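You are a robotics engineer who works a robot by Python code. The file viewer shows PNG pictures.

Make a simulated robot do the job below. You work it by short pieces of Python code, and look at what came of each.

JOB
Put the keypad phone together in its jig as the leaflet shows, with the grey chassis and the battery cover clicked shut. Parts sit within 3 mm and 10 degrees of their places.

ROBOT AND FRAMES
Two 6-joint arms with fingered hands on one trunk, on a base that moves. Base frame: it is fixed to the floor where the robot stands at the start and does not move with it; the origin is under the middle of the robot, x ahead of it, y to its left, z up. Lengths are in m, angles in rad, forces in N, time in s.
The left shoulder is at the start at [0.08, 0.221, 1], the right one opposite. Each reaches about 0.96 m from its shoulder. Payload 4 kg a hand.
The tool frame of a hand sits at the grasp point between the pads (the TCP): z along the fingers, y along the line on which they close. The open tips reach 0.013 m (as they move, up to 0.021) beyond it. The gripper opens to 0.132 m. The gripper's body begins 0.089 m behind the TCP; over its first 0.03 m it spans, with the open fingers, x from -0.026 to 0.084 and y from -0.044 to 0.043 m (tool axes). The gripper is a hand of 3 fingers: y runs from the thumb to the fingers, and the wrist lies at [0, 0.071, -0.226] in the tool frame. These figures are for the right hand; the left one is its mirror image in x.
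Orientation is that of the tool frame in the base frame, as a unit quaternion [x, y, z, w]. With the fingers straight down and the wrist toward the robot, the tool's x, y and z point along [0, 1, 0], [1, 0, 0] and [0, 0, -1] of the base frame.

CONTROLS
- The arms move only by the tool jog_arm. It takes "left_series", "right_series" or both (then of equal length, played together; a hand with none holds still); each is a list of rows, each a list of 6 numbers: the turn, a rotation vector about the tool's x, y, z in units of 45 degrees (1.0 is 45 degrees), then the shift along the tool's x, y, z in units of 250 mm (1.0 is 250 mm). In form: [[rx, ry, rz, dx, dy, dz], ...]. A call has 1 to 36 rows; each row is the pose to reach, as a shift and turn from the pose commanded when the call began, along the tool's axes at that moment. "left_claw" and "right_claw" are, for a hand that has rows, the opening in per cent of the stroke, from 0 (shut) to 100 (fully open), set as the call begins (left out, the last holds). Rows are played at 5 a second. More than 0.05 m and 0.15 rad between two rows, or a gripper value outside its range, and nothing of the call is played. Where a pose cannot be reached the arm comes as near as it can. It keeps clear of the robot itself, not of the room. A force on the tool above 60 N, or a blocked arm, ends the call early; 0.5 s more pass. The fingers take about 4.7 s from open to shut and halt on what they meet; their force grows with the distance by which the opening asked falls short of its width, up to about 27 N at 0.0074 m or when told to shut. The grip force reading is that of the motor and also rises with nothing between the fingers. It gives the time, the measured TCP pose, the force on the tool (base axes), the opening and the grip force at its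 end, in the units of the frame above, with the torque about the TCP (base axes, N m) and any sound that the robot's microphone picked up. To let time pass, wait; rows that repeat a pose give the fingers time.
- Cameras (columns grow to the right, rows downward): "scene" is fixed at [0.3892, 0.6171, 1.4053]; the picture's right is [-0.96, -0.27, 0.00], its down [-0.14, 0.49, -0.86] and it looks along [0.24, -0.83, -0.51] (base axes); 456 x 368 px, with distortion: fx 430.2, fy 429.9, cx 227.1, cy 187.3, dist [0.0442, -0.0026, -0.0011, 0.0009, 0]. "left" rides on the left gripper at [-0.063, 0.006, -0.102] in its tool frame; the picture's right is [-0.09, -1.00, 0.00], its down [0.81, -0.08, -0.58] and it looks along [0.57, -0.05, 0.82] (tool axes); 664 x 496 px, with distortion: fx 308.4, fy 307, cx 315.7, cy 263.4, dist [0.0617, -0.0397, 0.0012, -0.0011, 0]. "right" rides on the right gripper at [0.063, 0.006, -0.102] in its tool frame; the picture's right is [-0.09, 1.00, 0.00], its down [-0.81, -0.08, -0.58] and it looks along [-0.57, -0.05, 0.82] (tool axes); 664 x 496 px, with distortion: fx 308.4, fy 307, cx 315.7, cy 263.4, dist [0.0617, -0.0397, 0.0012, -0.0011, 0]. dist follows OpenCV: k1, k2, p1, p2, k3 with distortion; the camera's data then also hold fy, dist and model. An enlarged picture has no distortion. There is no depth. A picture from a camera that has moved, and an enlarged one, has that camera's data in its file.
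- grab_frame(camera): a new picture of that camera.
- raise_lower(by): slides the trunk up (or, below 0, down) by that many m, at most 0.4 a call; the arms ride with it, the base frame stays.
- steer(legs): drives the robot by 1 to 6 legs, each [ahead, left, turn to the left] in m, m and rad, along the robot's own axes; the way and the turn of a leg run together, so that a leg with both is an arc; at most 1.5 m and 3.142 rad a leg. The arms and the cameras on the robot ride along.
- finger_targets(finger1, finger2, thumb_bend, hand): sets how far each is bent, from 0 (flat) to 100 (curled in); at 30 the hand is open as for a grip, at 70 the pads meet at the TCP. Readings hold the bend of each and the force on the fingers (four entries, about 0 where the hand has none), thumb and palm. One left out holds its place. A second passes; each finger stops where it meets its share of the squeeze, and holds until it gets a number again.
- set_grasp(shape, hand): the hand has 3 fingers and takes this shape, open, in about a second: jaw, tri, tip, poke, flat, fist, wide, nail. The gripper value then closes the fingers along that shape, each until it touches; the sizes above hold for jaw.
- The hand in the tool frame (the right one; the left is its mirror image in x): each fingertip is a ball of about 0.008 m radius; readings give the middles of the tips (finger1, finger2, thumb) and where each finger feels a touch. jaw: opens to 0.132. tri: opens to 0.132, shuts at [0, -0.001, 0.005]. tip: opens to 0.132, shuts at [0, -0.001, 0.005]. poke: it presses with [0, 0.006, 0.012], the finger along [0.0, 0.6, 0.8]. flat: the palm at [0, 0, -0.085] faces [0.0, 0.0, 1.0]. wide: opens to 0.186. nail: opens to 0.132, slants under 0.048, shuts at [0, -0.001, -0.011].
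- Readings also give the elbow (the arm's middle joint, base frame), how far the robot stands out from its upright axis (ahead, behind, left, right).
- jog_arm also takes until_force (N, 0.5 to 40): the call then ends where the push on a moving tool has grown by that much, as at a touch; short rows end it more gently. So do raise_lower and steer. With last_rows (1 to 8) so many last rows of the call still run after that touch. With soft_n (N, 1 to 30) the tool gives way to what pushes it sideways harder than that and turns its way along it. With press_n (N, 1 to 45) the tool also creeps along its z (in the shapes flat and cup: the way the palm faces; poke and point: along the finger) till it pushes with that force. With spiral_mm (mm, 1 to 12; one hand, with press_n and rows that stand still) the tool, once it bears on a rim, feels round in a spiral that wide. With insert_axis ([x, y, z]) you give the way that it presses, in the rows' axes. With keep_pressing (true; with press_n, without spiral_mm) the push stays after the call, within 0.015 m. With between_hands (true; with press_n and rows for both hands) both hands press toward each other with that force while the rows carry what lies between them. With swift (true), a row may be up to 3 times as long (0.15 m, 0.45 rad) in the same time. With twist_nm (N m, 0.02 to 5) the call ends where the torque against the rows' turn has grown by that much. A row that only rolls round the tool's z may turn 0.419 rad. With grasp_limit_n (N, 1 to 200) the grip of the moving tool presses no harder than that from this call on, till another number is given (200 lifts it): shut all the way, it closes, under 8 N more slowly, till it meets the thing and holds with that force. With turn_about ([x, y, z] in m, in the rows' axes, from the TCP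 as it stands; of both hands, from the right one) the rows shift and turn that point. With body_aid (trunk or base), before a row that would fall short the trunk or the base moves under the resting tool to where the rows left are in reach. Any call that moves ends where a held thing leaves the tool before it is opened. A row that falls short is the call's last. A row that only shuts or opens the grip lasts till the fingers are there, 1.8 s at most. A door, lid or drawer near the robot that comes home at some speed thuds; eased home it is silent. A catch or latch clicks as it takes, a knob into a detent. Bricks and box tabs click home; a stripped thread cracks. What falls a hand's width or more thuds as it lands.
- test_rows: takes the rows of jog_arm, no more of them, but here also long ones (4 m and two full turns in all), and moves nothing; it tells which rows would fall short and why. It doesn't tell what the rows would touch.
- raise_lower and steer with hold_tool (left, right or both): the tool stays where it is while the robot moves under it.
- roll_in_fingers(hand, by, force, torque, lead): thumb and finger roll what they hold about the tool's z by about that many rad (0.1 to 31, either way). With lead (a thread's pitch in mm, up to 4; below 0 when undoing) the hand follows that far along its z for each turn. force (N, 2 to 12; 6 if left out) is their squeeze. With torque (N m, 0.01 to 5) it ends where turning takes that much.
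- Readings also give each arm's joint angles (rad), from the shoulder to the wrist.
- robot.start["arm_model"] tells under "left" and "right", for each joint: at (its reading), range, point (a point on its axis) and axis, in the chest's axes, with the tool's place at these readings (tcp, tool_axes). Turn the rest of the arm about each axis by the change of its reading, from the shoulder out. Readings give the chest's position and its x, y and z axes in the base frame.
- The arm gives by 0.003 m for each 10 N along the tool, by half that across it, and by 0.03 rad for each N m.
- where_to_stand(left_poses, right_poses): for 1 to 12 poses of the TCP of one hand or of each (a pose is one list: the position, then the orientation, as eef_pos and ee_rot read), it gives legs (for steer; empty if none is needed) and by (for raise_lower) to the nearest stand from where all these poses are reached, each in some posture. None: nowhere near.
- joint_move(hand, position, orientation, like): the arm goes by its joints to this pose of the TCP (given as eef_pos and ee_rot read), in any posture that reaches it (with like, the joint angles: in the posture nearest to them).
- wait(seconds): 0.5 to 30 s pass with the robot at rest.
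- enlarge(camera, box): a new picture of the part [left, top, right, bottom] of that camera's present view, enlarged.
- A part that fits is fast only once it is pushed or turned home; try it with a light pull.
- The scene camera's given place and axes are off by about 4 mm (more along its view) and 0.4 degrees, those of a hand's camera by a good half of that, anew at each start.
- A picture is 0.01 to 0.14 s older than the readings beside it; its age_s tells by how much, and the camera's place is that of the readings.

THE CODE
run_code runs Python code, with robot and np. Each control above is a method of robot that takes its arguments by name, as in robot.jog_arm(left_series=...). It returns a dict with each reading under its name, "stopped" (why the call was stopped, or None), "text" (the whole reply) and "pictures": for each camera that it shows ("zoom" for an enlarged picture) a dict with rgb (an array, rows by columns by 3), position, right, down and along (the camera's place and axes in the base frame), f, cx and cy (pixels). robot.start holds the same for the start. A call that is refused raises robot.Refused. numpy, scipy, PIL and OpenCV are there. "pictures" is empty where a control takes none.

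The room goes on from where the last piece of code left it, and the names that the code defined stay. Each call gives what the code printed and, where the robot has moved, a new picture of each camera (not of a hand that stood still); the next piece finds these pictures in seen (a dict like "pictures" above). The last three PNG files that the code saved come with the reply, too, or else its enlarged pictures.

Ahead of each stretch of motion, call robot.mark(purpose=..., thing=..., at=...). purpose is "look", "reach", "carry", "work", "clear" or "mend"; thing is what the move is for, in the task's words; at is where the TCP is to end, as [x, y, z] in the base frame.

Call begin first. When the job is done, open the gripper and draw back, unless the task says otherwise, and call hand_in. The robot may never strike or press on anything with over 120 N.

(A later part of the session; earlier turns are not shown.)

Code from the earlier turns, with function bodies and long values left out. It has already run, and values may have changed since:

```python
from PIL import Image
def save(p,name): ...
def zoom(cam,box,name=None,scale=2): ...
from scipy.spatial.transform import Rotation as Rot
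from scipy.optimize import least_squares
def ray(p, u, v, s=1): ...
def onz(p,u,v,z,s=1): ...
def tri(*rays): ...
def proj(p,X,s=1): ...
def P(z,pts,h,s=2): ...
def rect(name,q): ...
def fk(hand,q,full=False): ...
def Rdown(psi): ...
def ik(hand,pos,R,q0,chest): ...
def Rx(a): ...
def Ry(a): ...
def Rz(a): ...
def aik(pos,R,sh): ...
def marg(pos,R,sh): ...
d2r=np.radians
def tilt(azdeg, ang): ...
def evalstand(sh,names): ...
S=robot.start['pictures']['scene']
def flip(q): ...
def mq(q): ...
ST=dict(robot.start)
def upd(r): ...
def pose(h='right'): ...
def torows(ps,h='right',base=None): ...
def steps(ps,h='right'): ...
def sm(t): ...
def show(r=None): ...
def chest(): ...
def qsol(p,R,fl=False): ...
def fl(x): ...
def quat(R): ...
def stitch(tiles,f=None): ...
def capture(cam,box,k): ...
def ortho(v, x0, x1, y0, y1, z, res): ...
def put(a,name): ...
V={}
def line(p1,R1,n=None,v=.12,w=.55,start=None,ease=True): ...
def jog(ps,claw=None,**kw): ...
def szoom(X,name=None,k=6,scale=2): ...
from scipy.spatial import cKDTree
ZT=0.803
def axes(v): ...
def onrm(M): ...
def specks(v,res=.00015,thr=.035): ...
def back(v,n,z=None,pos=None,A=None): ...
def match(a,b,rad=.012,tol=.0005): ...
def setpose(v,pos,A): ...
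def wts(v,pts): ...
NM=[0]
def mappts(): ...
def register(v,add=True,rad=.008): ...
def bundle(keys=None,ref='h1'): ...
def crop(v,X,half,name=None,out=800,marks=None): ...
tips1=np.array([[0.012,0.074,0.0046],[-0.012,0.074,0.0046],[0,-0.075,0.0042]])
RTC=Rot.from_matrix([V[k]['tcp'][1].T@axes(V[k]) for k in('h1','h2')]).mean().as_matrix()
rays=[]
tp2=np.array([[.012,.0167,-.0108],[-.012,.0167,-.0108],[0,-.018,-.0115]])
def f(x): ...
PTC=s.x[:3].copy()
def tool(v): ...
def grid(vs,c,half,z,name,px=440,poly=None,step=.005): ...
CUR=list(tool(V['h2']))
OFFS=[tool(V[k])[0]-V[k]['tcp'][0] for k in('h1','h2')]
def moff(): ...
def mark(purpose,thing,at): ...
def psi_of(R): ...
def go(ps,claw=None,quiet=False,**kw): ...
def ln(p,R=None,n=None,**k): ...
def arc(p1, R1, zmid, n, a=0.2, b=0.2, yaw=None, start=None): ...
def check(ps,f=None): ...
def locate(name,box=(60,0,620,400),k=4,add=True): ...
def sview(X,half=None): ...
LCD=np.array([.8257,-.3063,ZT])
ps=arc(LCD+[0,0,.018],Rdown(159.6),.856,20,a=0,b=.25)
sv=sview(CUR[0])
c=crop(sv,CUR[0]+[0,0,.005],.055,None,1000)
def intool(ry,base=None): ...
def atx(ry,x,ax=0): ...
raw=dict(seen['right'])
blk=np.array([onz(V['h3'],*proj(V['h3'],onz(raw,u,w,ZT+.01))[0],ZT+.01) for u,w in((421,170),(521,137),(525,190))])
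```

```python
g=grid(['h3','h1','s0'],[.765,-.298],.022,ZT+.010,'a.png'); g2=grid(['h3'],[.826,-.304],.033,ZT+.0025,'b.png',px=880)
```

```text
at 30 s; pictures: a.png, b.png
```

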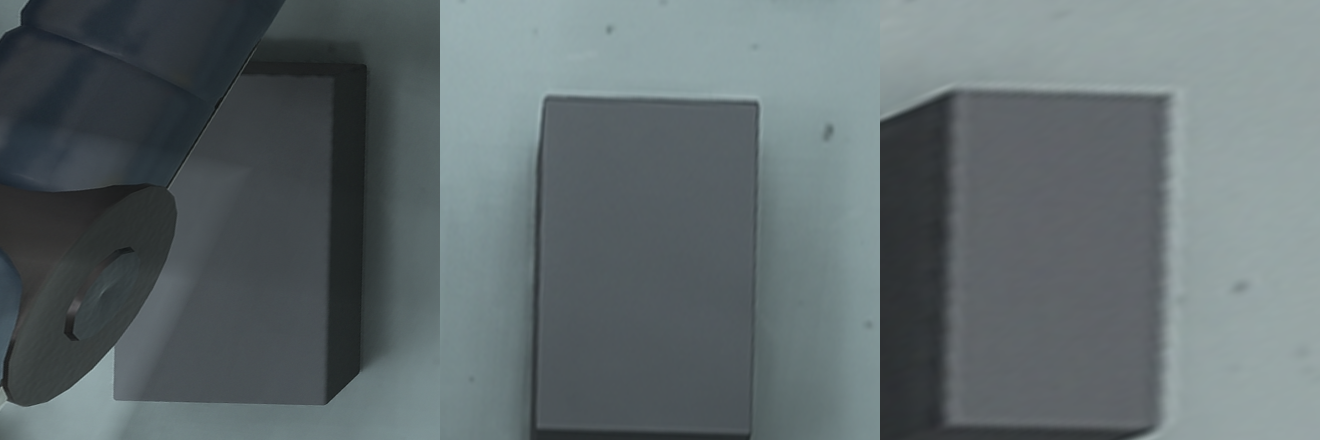

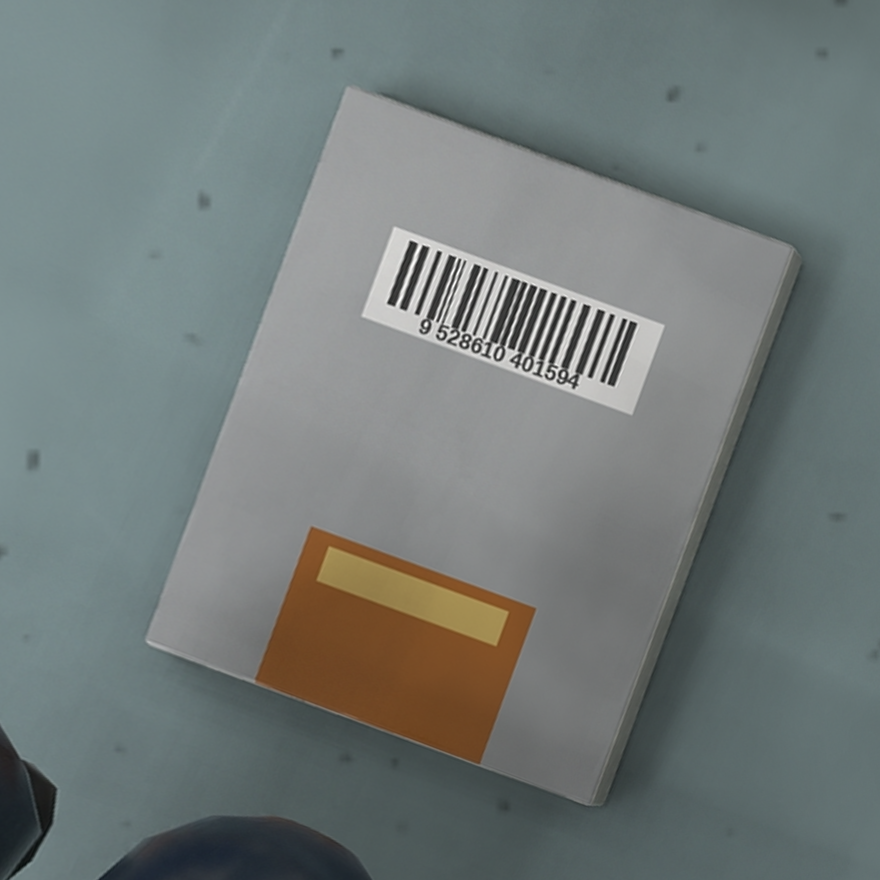

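```python
q=np.array([g2(*p) for p in ((348,85),(794,246),(591,803),(145,641))]); rect('lcd',q)
LCD=q.mean(0); LCD[2]=ZT; R=Rdown(160.0); p=LCD+R@[0,-.0004,0]
r=go(ln(p+[0,0,.002],R,n=5))
r=go(ln(p+[0,0,-.004],R,n=12,ease=False),until_force=1.5)
v=locate('h4'); crop(sview(CUR[0]),CUR[0]+[0,0,.005],.045,'a.png',900); crop(v,CUR[0],.042,'b.png',1100)
```

```text
lcd c [ 0.8257 -0.3062  0.8055] e1 35.6 mm -109.9 deg e2 44.4 mm 160.0 deg
t 31.7 stop None pos [ 0.8318 -0.3066  0.8068] psi 160.3 z [ 0.0021  0.0039 -1.    ] F [0.9, -0.7, -0.2] w 0.0481 gf 0.2 [0.0, 0.1, 0.0, 0.0, 0.0, 0.0]
   q [0.009, 0.176, 0.0, 1.196, 2.82, 0.724, 0.508] chest [0.2527, -0.06, 1.5001] tips [[0.0124, 0.0317, -0.0104], [-0.0125, 0.0324, -0.0101], [-0.0005, -0.0333, -0.0116]]
t 35.0 stop stopped in row 12 (right hand): the force on the tool changed by as much as was asked; the commanded pose now lies on the row's line, as far along as the tool got pos [ 0.8312 -0.3074  0.8011] psi 160.2 z [ 0.0021  0.0039 -1.    ] F [0.2, -0.1, 0.3] w 0.0479 gf 0.0 [0.3, 0.0, 0.0, 0.0, 0.0, 0.0]
   q [0.009, 0.185, 0.0, 1.168, 2.813, 0.707, 0.518] chest [0.2528, -0.06, 1.5] tips [[0.0124, 0.0317, -0.0104], [-0.0125, 0.0324, -0.0101], [-0.0005, -0.0333, -0.0116]]
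   >> right_touch: [[0.0128, 0.0454, -0.0086], -, -]
   >> stopped in row 12 (right hand): the force on the tool changed by as much as was asked; the commanded pose now lies on the row's line, as far along as the tool got
h4 (57, 73, 0.014) tool [ 0.8261 -0.3063  0.8   ] psi 160.17 z [ 0.0047  0.0034 -1.    ] vs aim mm [-1.89  0.31  0.39] vs reading [-5.1  1.1 -1.1]
at 35 s; pictures: scene, right, a.png, b.png
```

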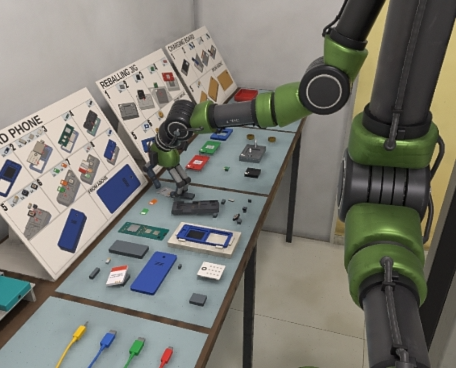

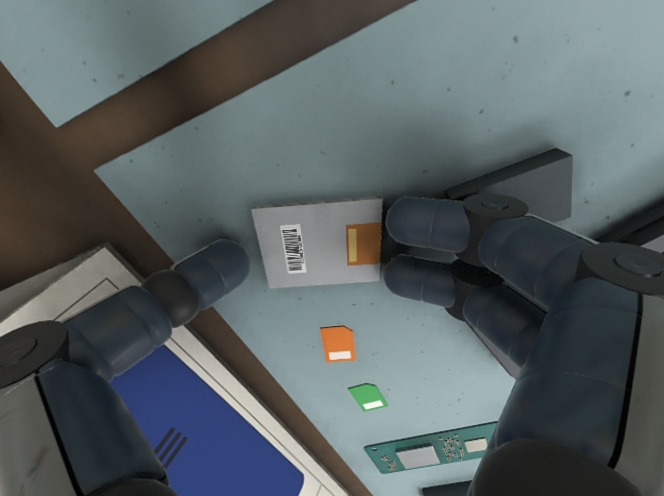

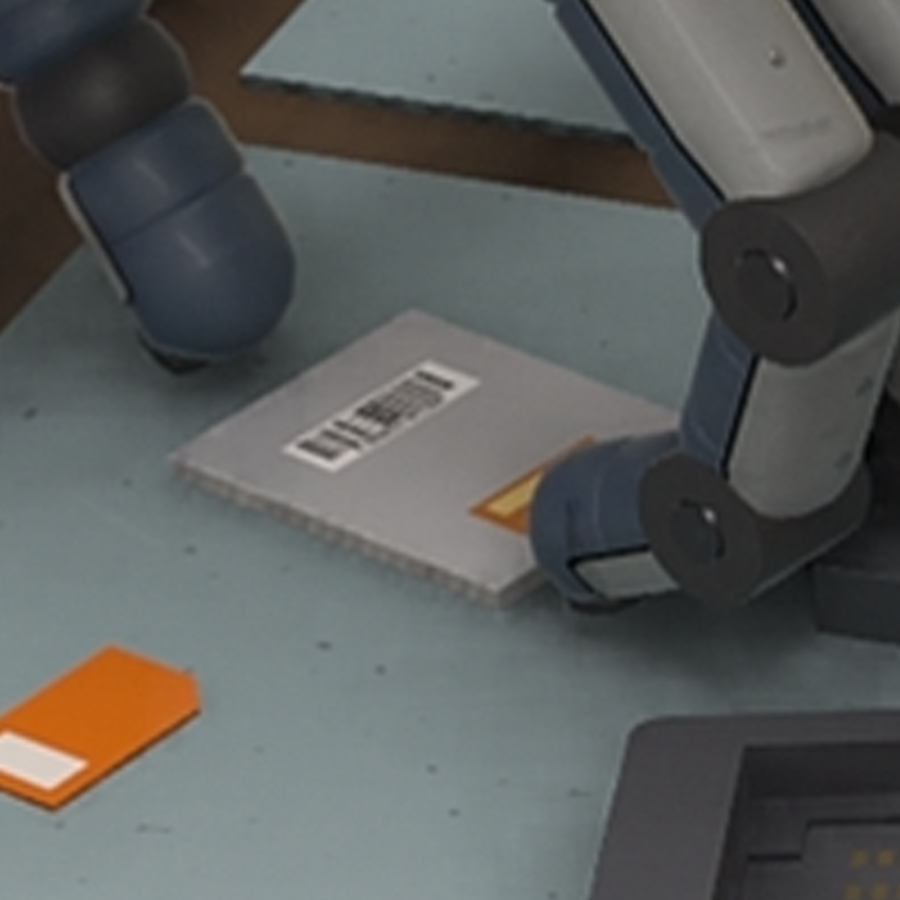

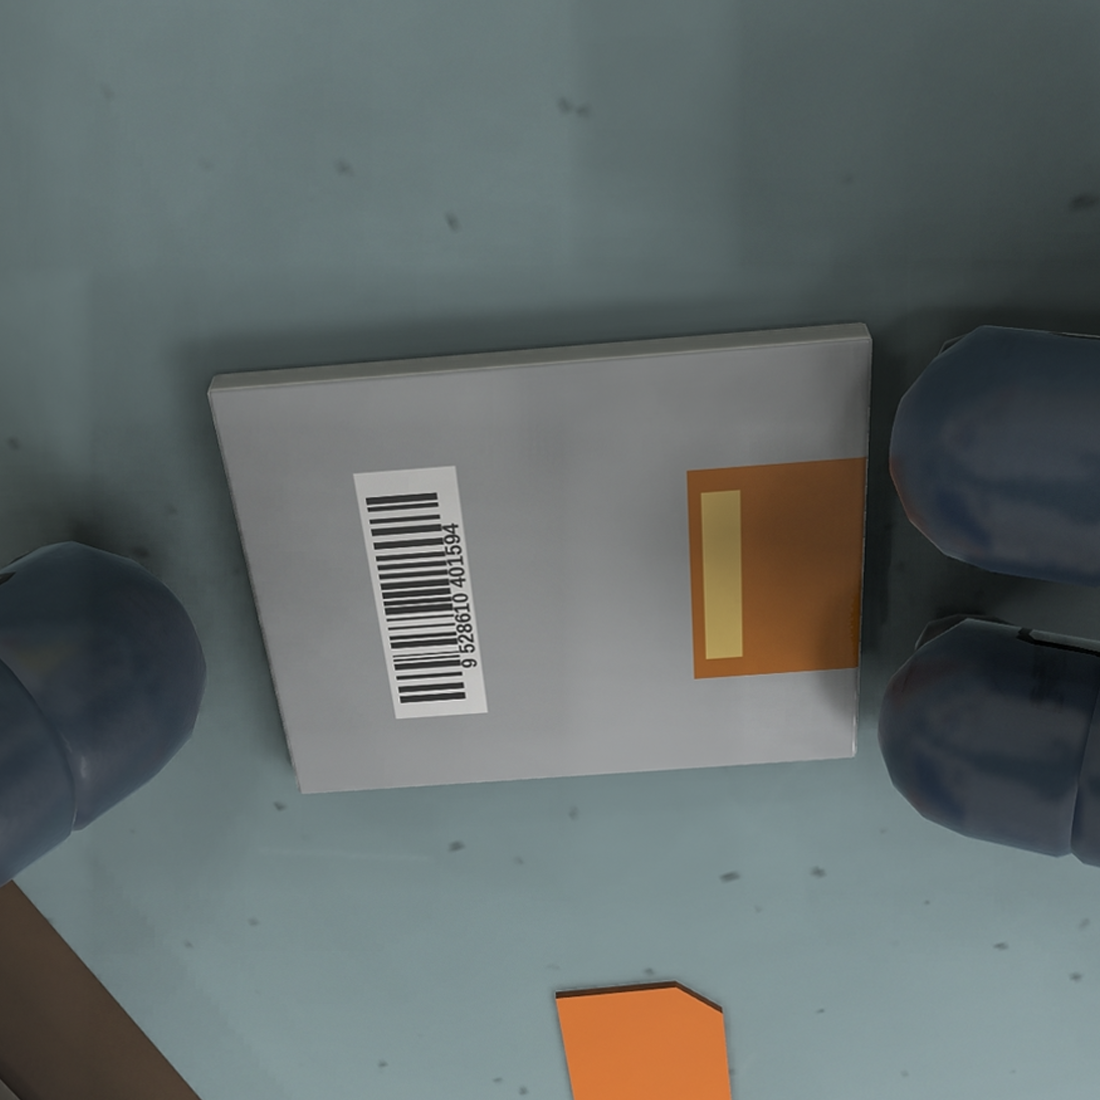

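```python
c4=crop(sview(CUR[0]),CUR[0]+[0,0,.005],.045,None,900); c4h=crop(V['h4'],CUR[0],.042,None,1100)
tp4=np.array([[.012,.032,-.0103],[-.012,.032,-.0103],[0,-.0333,-.0116]])
srays=[(2,ray(c4,u,w)) for u,w in((296,268),(290,232),(288,303),(268,335),(240,354),(212,361))]+[(1,ray(c4,u,w)) for u,w in((531,515),(537,485),(553,463),(535,545),(548,572),(567,596))]
rays4=list(rays)
for n,pts in ((0,[(984,325),(921,376),(897,408),(890,446),(893,480),(908,512),(945,548)]),(1,[(968,619),(915,657),(887,692),(878,728),(884,765),(902,797),(928,820)]),(2,[(75,541),(115,550),(160,578),(193,620),(207,668),(200,708)])):
    for u,w in pts:
        d=np.array([(u-c4h['cx'])/c4h['f'],(w-c4h['cy'])/c4h['f'],1]); rays4.append(('h4',n,RTC@d/np.linalg.norm(d)))
TP={'h1':tips1,'h2':tp2,'h4':tp4}; O=np.array([.7,-.15,ZT])
def f(x):
    ptc,rf,rt,sc,of=x[:3],x[3],x[4],x[5],x[6:9]; T=lambda p:O+(p-O)*sc
    def tl(k): R=axes(V[k])@RTC.T; return T(V[k]['position'])-R@ptc,R
    e=[(np.linalg.norm(np.cross(TP[k][n]-ptc,d))-(rt if n==2 else rf))/.0007 for k,n,d in rays4]
    p,R=tl('h4'); e+=[(np.linalg.norm(np.cross(p+R@tp4[n]-T(o),d))-(rt if n==2 else rf))/.0007 for n,(o,d) in srays]
    for k in('h1','h2','h3','h4'): e+=list((tl(k)[0]-of-V[k]['tcp'][0])/.0007)
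    e+=list((tl('h3')[0]-tl('h2')[0]-(np.array([.8257,-.3063,.821])-[.6415,-.3052,.854]))/.0005)
    e.append((sc-1.007)/.003)
    return np.array(e)
s=least_squares(f,[.061,.005,-.102,.008,.0085,1.006,-.004,0,0],x_scale=1e-3); print(s.x*1e3,np.round(s.fun[-28:],1),s.fun[:-28].std())
```

```text
[  60.7955    5.0624 -101.8275    7.9411    8.9383 1007.0175   -3.8914   -0.8694    0.8078] [ 0.4  1.  -0.2 -0.3 -0.3 -0.3 -0.6  0.3  0.7 -1.1 -1.3 -0.6 -0.8 -0.2  0.8  0.2  1.5 -0.1  0.9 -1.  -0.6 -0.3 -0.3 -0.1  0.4 -1.   0.9  0. ] 0.5623939322330719
at 35 s; pictures: 126_zoom.png
```

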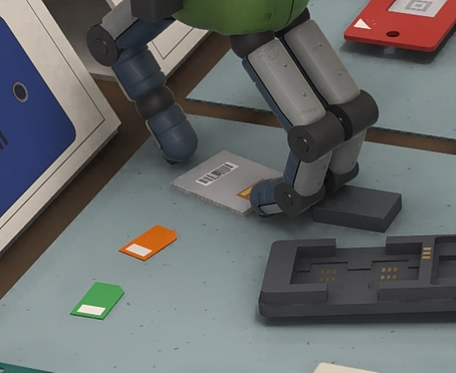

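```python
SCL=s.x[5]; PTC=s.x[:3].copy()
for v in V.values(): v['position']=O+(v['position']-O)*SCL
OFFS[:]=[tool(V[k])[0]-V[k]['tcp'][0] for k in('h1','h2','h3','h4')]
CUR[:]=tool(V['h4']); LCD=O+(LCD-O)*SCL; print(CUR[0],LCD,moff())
p=CUR[0]+[0,0,.0007]
r=go([(p,CUR[1])]*5,claw=0,grasp_limit_n=4)
def look(name,half=.042,sh=.045):
    v=locate(name); sv=sview(CUR[0]); v['sv']=sv
    v['cs']=crop(sv,CUR[0]+[0,0,.005],sh,'a.png',900); v['ch']=crop(v,CUR[0],half,'b.png',1100); return v
v=look('h5')
```

```text
[ 0.8271 -0.3085  0.8019] [ 0.8266 -0.3073  0.803 ] [-0.0039 -0.0009  0.0008]
t 37.0 stop None pos [ 0.8307 -0.3078  0.8011] psi 160.2 z [ 0.0026  0.0067 -1.    ] F [0.3, 0.6, 0.0] w 0.033 gf 4.3 [2.1, 2.1, 0.0, 0.0, 4.6, 0.0]
   q [0.009, 0.183, 0.0, 1.171, 2.813, 0.707, 0.518] chest [0.2526, -0.06, 1.5001] tips [[0.0124, 0.0249, -0.0107], [-0.0112, 0.0255, -0.0115], [0.0004, -0.0247, -0.0123]]
   >> right_mean force: [-0.25, -0.04, 0.1]
   >> right_touch: [[0.0116, 0.0201, -0.0029], [-0.012, 0.0201, -0.0035], [0.0011, -0.025, -0.0027]]
h5 (58, 106, 0.017) tool [ 0.8269 -0.3085  0.8025] psi 160.18 z [ 0.0059  0.0031 -1.    ] vs aim mm [-0.19 -0.01 -0.08] vs reading [-3.8 -0.7  1.4]
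at 37 s; pictures: scene, right, a.png, b.png
```

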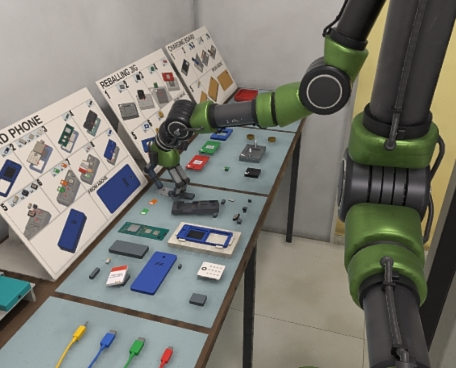

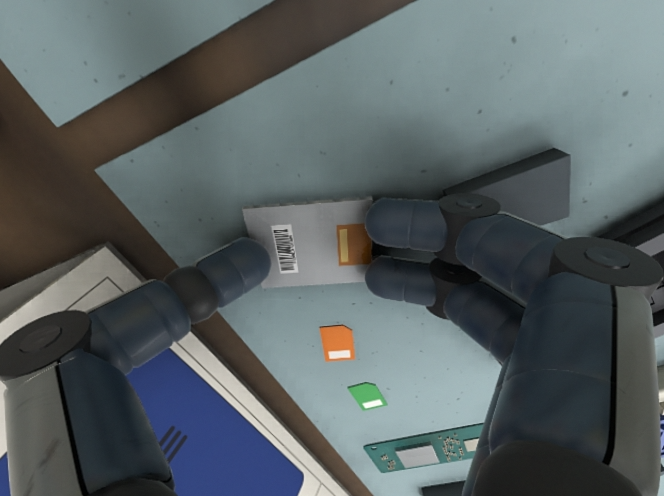

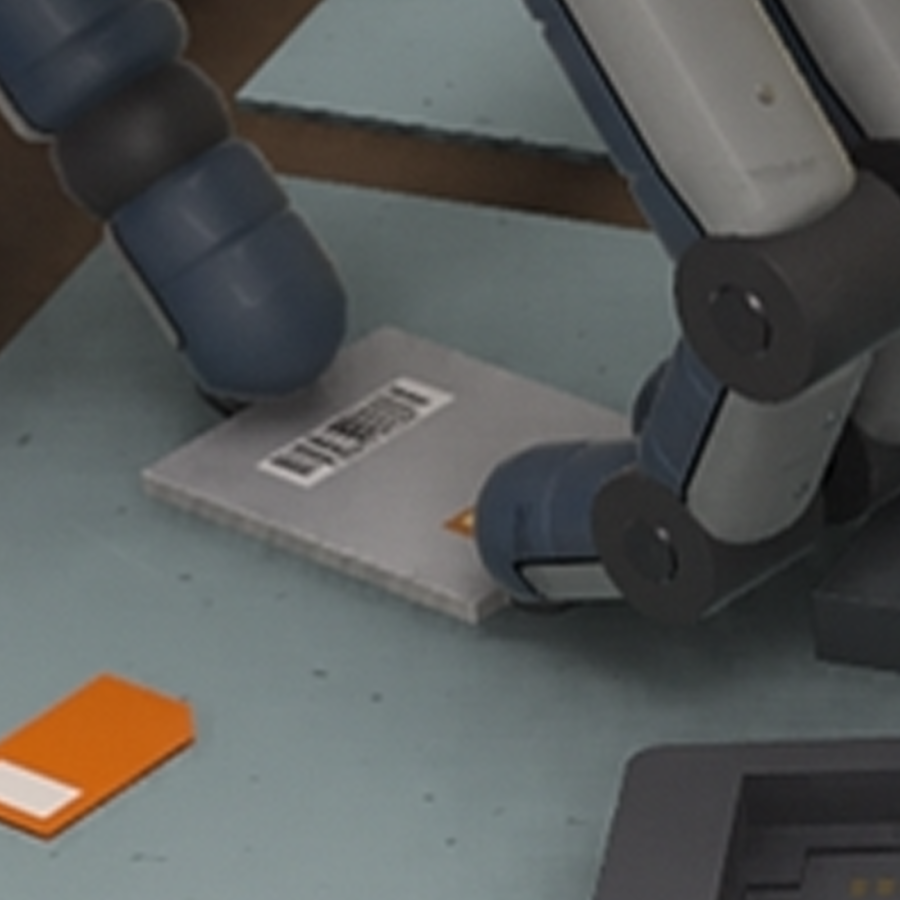

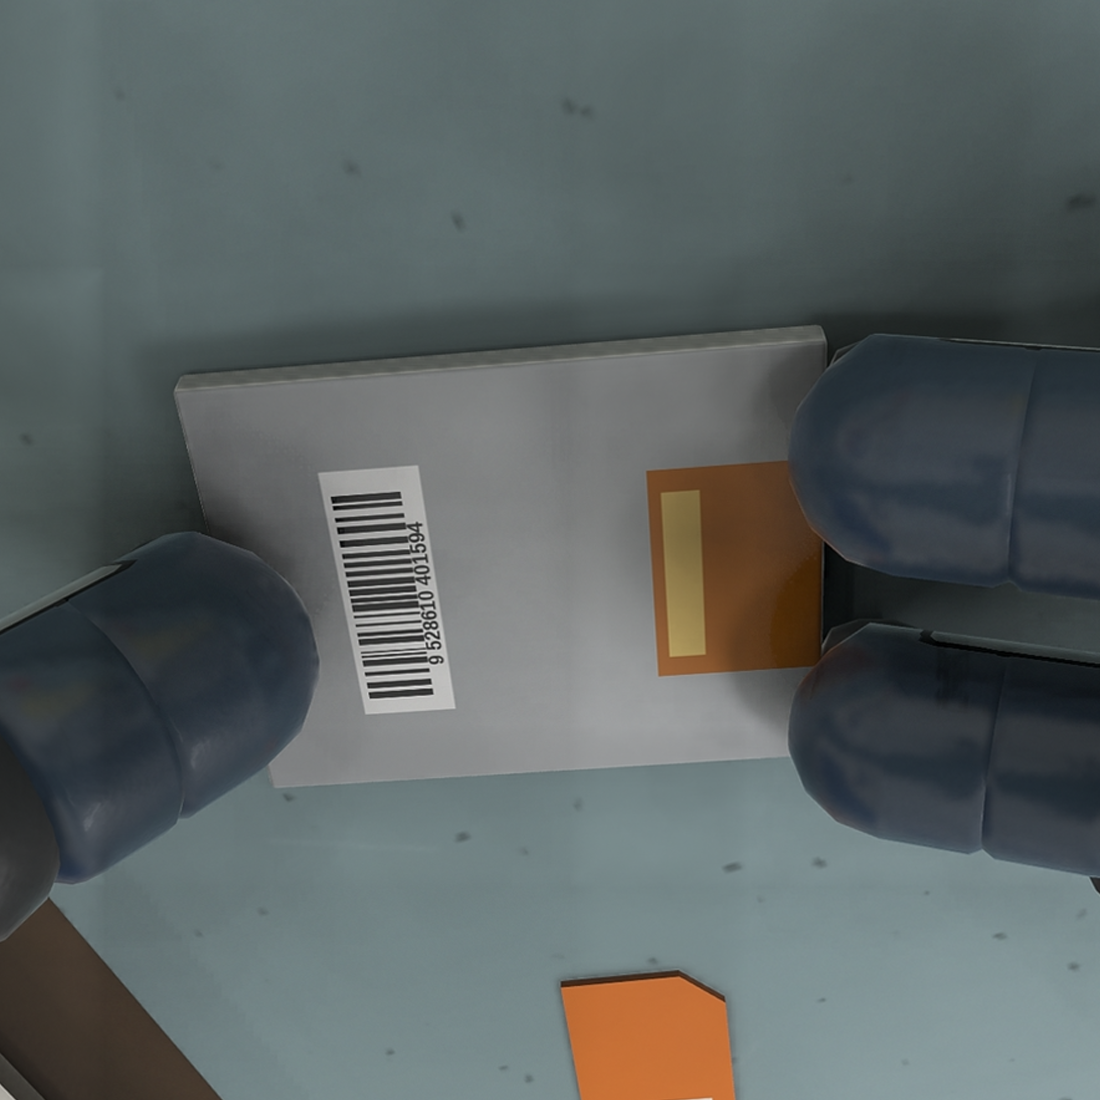

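```python
def held(): return ST['right_finger forces'][4]>1
pk=O+(np.array([.721-.0430,-.058-.0690,ZT+.018])-O)*SCL; print(pk)
R=Rdown(179); tgt=pk-R@[-.0009,-.0025,0]+[0,0,.007]
mark('carry','display',tgt-[0,0,.008])
r=go(ln(CUR[0]+[0,0,.012],None,n=4))
if held() and not r['stopped']:
    ps=arc(tgt,R,.855,22,a=.17,b=.2)
    if check(ps): r=go(ps); v=look('h6',.05,.06)
```

```text
[ 0.6778 -0.1268  0.8211]
t 38.2 stop None pos [ 0.8313 -0.3086  0.8119] psi 160.3 z [ 0.0061  0.0018 -1.    ] F [-0.1, 0.8, 0.2] w 0.033 gf 3.8 [2.1, 2.1, 0.0, 0.0, 4.4, 0.1]
   q [0.009, 0.175, 0.0, 1.218, 2.826, 0.742, 0.501] chest [0.2526, -0.06, 1.5001] tips [[0.0124, 0.0249, -0.0107], [-0.0112, 0.0255, -0.0115], [0.0004, -0.0247, -0.0123]]
   >> right_touch: [[0.0113, 0.0195, -0.0031], [-0.0116, 0.0205, -0.0033], [0.0006, -0.0257, -0.0022]]
step 0.021 0.029 margins [0.03, 0.02, 0.01, 0.0, 0.02, 0.04, 0.06, 0.09, 0.12, 0.14, 0.15, 0.15] [-0.5118 -0.1612  0.      1.6357  2.7134  0.8975  0.6985]
every row is in reach
t 42.8 stop None pos [ 0.6786 -0.1268  0.8284] psi 179.0 z [-0.0043 -0.0014 -1.    ] F [-0.2, 0.5, 0.1] w 0.033 gf 4.5 [2.1, 2.2, 0.0, 0.0, 4.7, 0.0]
   q [-0.51, -0.152, 0.0, 1.63, 2.717, 0.899, 0.693] chest [0.2514, -0.0595, 1.4994] tips [[0.0124, 0.0249, -0.0107], [-0.0112, 0.0255, -0.0115], [0.0004, -0.0247, -0.0123]]
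   >> right_touch: [[0.012, 0.0201, -0.0028], [-0.0127, 0.0203, -0.0029], [0.0013, -0.025, -0.0018]]
h6 (69, 95, 0.045) tool [ 0.6756 -0.1277  0.8292] psi 178.98 z [-0.0009 -0.0007 -1.    ] vs aim mm [0.26 0.03 1.11] vs reading [-3.  -0.9  0.8]
at 43 s; pictures: scene, right, a.png, b.png
```

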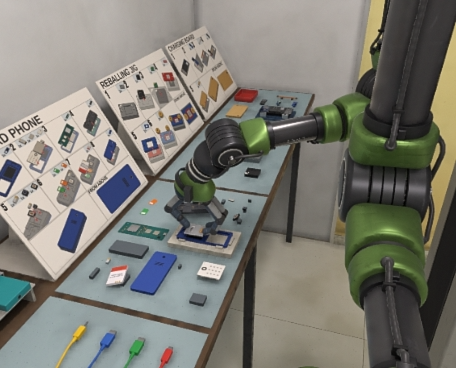

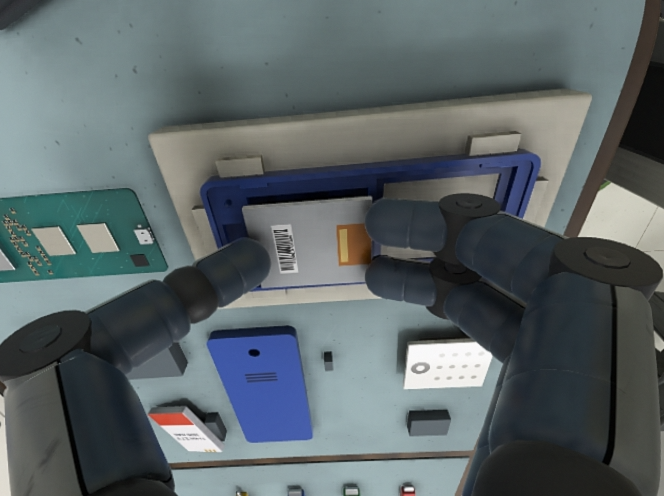

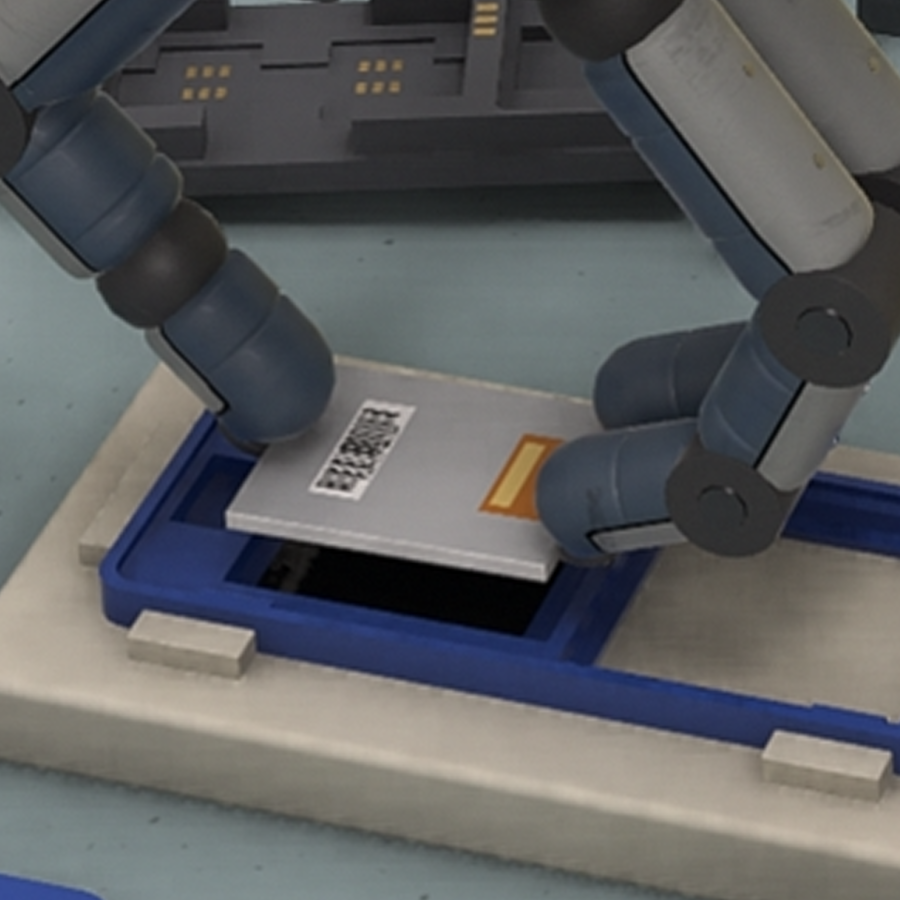

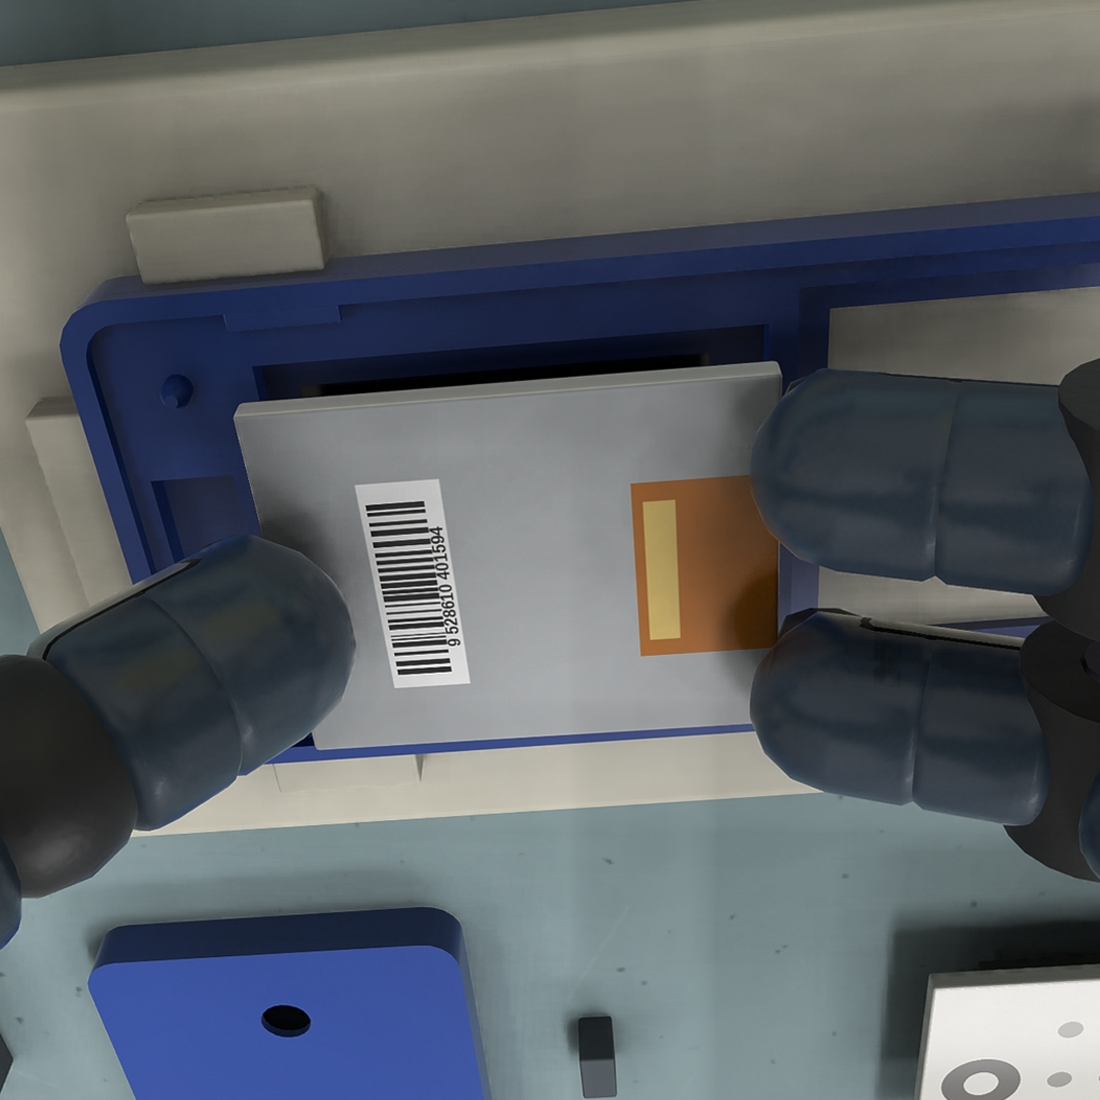

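```python
def refresh():
    # re-link specks after the map has changed
    for k in V:
        v=V[k]; v.pop('id',None)
    NM[0]=0; first=True
    for k in sorted(V,key=lambda k:(k[0]!='s',k!='h1')):
        v=V[k]; a=back(v,v['sp'])[:,:2]; ids=np.full(len(a),-1)
        if not first:
            d,j=cKDTree(mappts()[0]).query(a); ids[d<.0005]=j[d<.0005]
        n=(ids<0).sum(); ids[ids<0]=NM[0]+np.arange(n); NM[0]+=n; v['id']=ids; first=False
def rebundle(last):
    print('bundle',bundle()); 
    for v in V.values():
        for a in('ch',): 
            if a in v: setpose(v[a],v['position'],axes(v))
        for a in('cs','sv'):
            if a in v: setpose(v[a],V['s0']['position'],axes(V['s0']))
    CUR[:]=tool(V[last]); print(CUR[0],psi_of(CUR[1]),CUR[1][:,2],V['s0']['position'])
rebundle('h6'); refresh(); rebundle('h6')
def gam(name,gm=.6):
    a=np.asarray(Image.open(name)).astype(float)/255; put((a**gm*255).astype('uint8'),name)
g=grid(['h6','s0'],[.684,-.127],.033,ZT+.0175,'a.png',px=660); gam('a.png')
g2=grid(['h1','s0'],[.628,-.127],.033,ZT+.0175,'b.png',px=660); gam('b.png')
v=V['h6']
print('LCD far-left top',tri(ray(v['ch'],315,750),ray(v['cs'],226,514)),'near-left top',tri(ray(v['ch'],234,417),ray(v['cs'],333,357)))
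```

```text
bundle 0.2009438707765289
[ 0.6756 -0.1277  0.8292] 178.98874927258802 [-0.0009 -0.0007 -1.    ] [0.391  0.6185 1.4082]
bundle 0.2091730288074921
[ 0.6756 -0.1277  0.8292] 178.99045314870088 [-0.0009 -0.0007 -1.    ] [0.391  0.6184 1.4081]
LCD far-left top (array([ 0.7007, -0.1092,  0.832 ]), [0.00018595349177680492, 0.00018595349177682522]) near-left top (array([ 0.6992, -0.1455,  0.833 ]), [0.0005088208104715578, 0.0005088208104715783])
at 43 s; pictures: a.png, b.png
```

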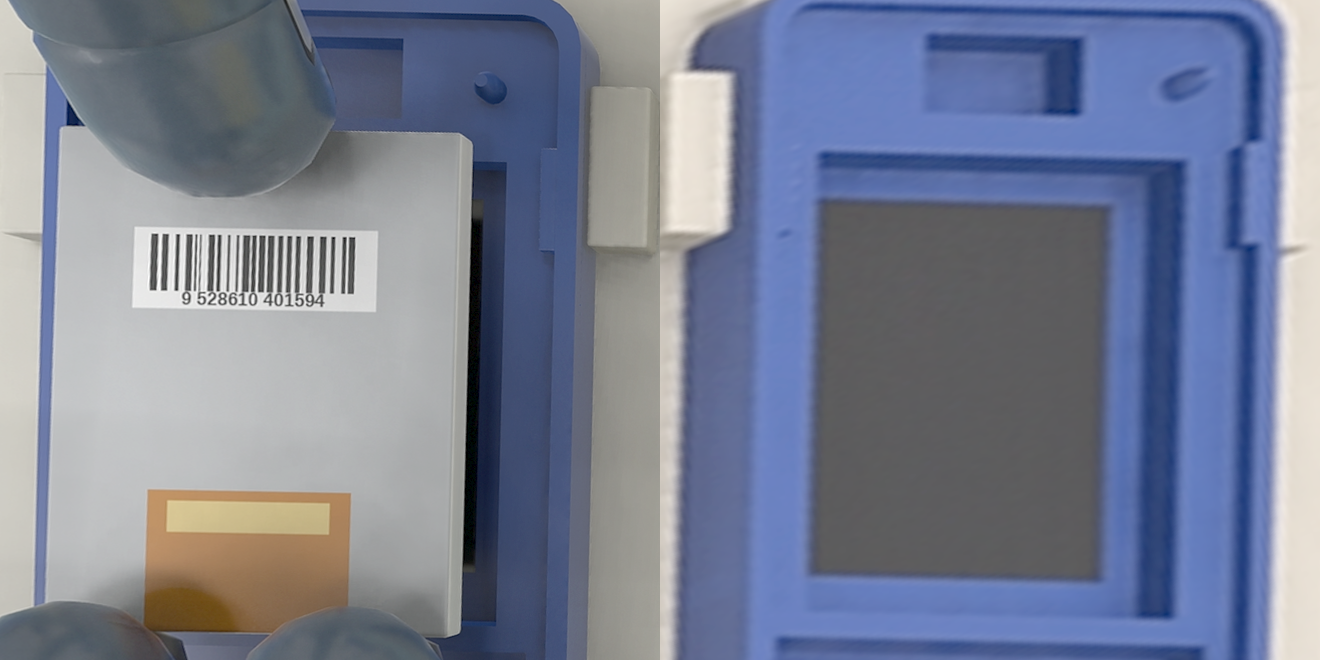

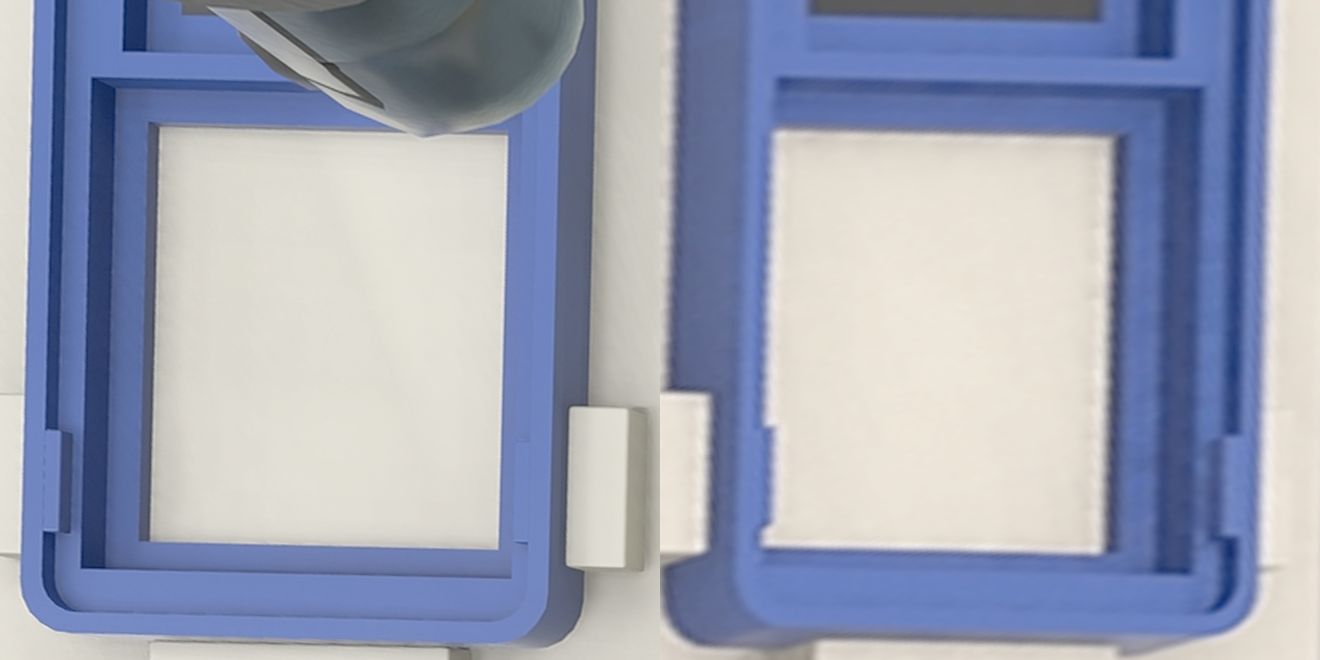

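```python
def oray(k,gf,u,w):
    o=(V[k] if isinstance(k,str) else k)['position']; d=gf(u,w)-o; return o,d/np.linalg.norm(d)
def oz(k,gf,u,w,z): o,d=oray(k,gf,u,w); return o+d*(z-o[2])/d[2]
for a,b in (((506,162),(1184,160)),((496,621),(1173,619)),((403,39),(1083,37)),((401,117),(1081,115))): print(tri(oray('h6',g,*a),oray('s0',g,*b)))
print(tri(oray('h1',g2,511,578),oray('s0',g2,1191,575)))
print('tab',tri(oray('h6',g,542,148),oray('s0',g,1244,142)))
ZD=ZT+.0185
g=grid(['h6','s0'],[.684,-.127],.033,ZD,'a.png',px=660); gam('a.png')
g2=grid(['h1','s0'],[.628,-.127],.033,ZD,'b.png',px=660); gam('b.png')
g3=grid(['h6',V['h6']['sv']],[.684,-.127],.033,.8321,'c.png',px=660)
```

```text
(array([ 0.7005, -0.145 ,  0.8216]), [2.81780924555866e-05, 2.817809245543281e-05])
(array([ 0.6549, -0.144 ,  0.8214]), [0.0001800832048961433, 0.0001800832048962525])
(array([ 0.7127, -0.1348,  0.8216]), [1.1525371568683278e-05, 1.1525371568769053e-05])
(array([ 0.7049, -0.1347,  0.8216]), [1.817125468801819e-05, 1.8171254687909417e-05])
(array([ 0.6031, -0.1457,  0.8216]), [3.0336951790667567e-05, 3.0336951790748056e-05])
tab (array([ 0.7015, -0.1491,  0.823 ]), [4.277804085409298e-06, 4.277804085239786e-06])
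at 43 s; pictures: a.png, b.png, c.png
```

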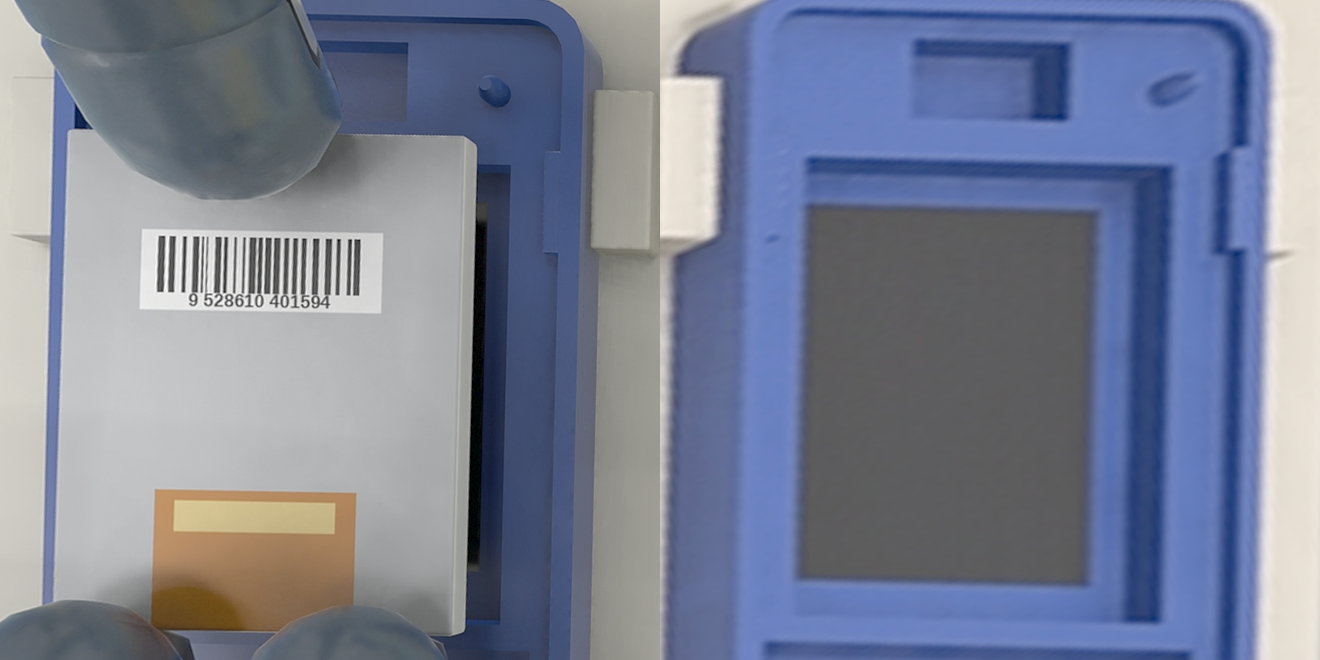

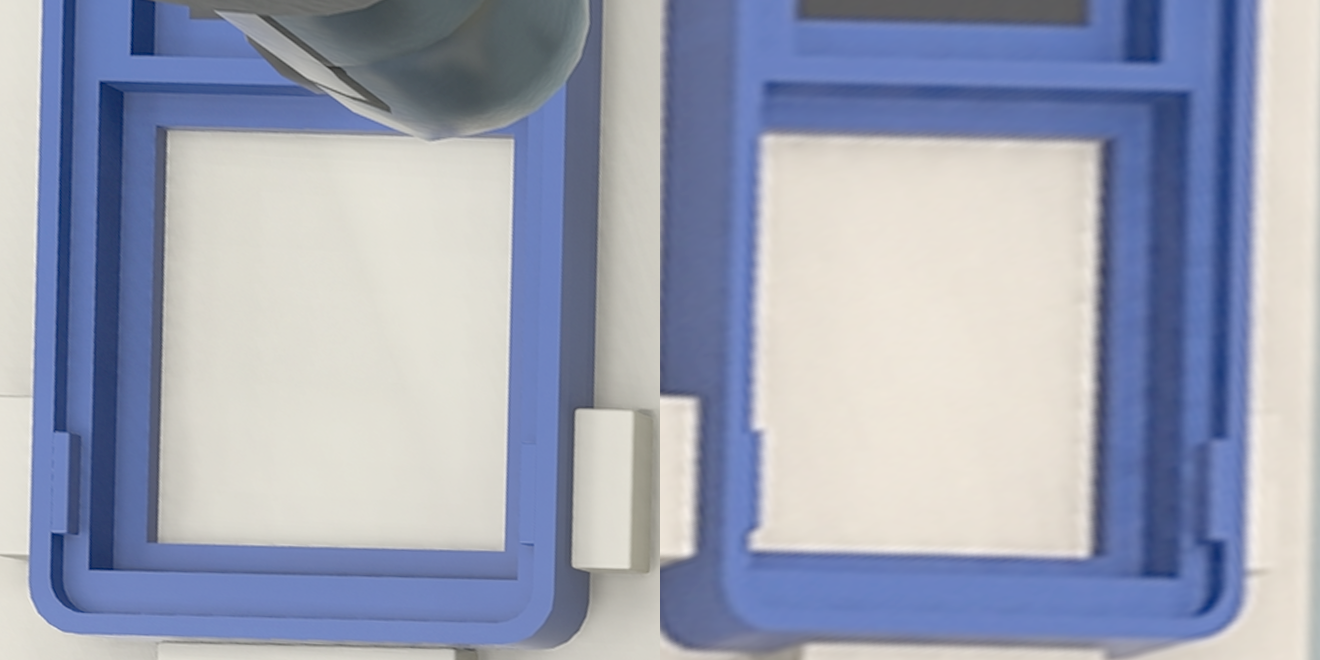

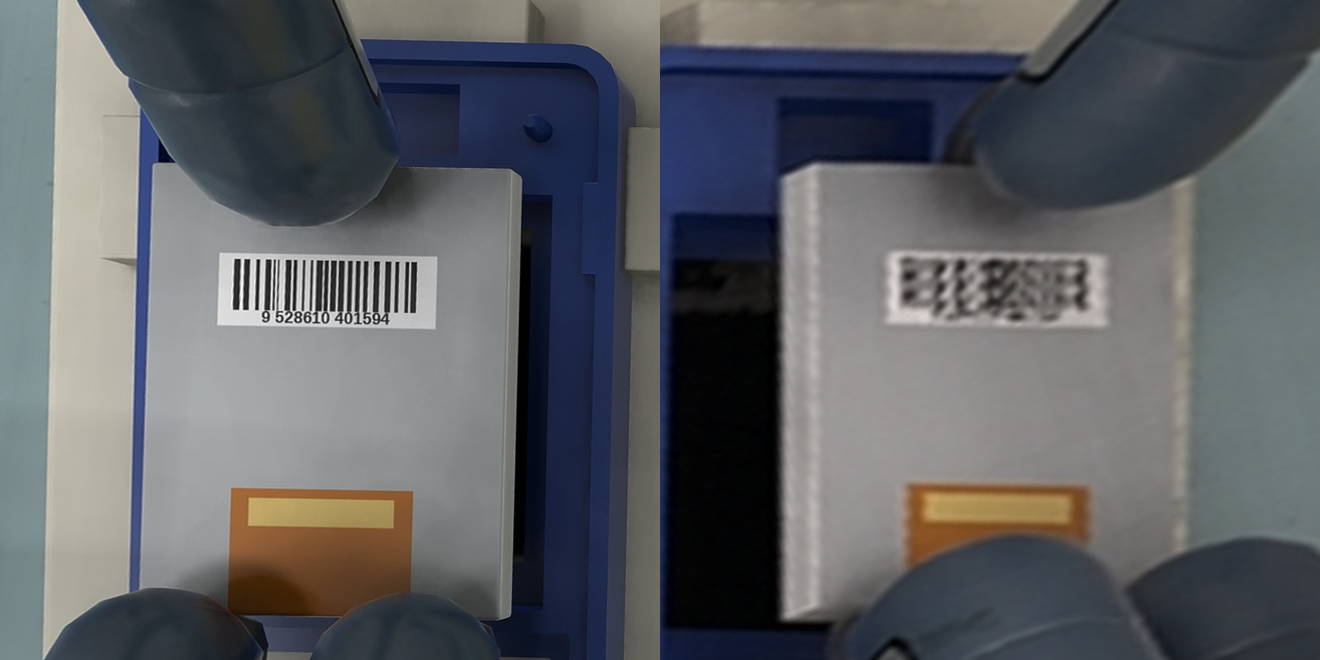

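```python
ANG=-1.27; EX=np.array([np.cos(d2r(ANG)),np.sin(d2r(ANG)),0]); EY=np.array([-EX[1],EX[0],0])
PK={'lcd':g(320.5,389.5),'key':g2(308.8,330.5),'ear':g(328,80.5)}; print(PK)
a,b,c=[oz('h6',g3,*p,.8325) for p in((152,162),(511,169),(501,617))]
cen=(a+c)/2; ang=np.degrees(np.arctan2(*(b-c)[1::-1]))*.6+.4*(np.degrees(np.arctan2(*(a-b)[1::-1]))-90); print(cen,ang)
def place(cen,ang,tgt,tang):
    D=Rz(d2r(tang-ang)); return np.array(tgt)+D@(CUR[0]-cen),D@CUR[1]
p,R=place(cen,ang,PK['lcd']+[0,0,.0025+.0012],ANG); print(p,(p-CUR[0])*1e3)
r=go(arc(p,R,CUR[0][2],6,a=0,b=.5)); v=look('h7')
g3=grid(['h7',V['h7']['sv']],[.684,-.127],.033,ZD+.0037,'c.png',px=660,poly=[[PK['lcd']+EX*i*.02285+EY*j*.0184 for i,j in((1,1),(1,-1),(-1,-1),(-1,1))]])
```

```text
{'lcd': array([ 0.6781, -0.126 ,  0.8215]), 'key': array([ 0.628 , -0.1249,  0.8215]), 'ear': array([ 0.709 , -0.1268,  0.8215])}
[ 0.678  -0.1269  0.8325] -1.214045324357321
[ 0.6756 -0.1269  0.8219] [ 0.0335  0.8516 -7.3   ]
t 44.2 stop None pos [ 0.6791 -0.1264  0.8211] psi 179.0 z [-0.0043 -0.0014 -1.    ] F [1.1, 0.3, 0.4] w 0.0329 gf 4.3 [2.1, 1.5, 0.0, 0.0, 3.8, 0.0]
   q [-0.511, -0.147, 0.0, 1.602, 2.709, 0.88, 0.707] chest [0.2514, -0.0595, 1.4994] tips [[0.012, 0.0254, -0.0106], [-0.0123, 0.0251, -0.0105], [0.0004, -0.0247, -0.0123]]
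   >> right_touch: [[0.0111, 0.02, -0.0023], [-0.0124, 0.0218, -0.0017], [0.0008, -0.0244, -0.0023]]
h7 (56, 76, 0.023) tool [ 0.6756 -0.1269  0.8216] psi 179.03 z [-0.0007 -0.0015 -1.    ] vs aim mm [-0.06 -0.04 -0.38] vs reading [-3.5 -0.5  0.5]
at 44 s; pictures: scene, right, a.png, b.png, c.png
```

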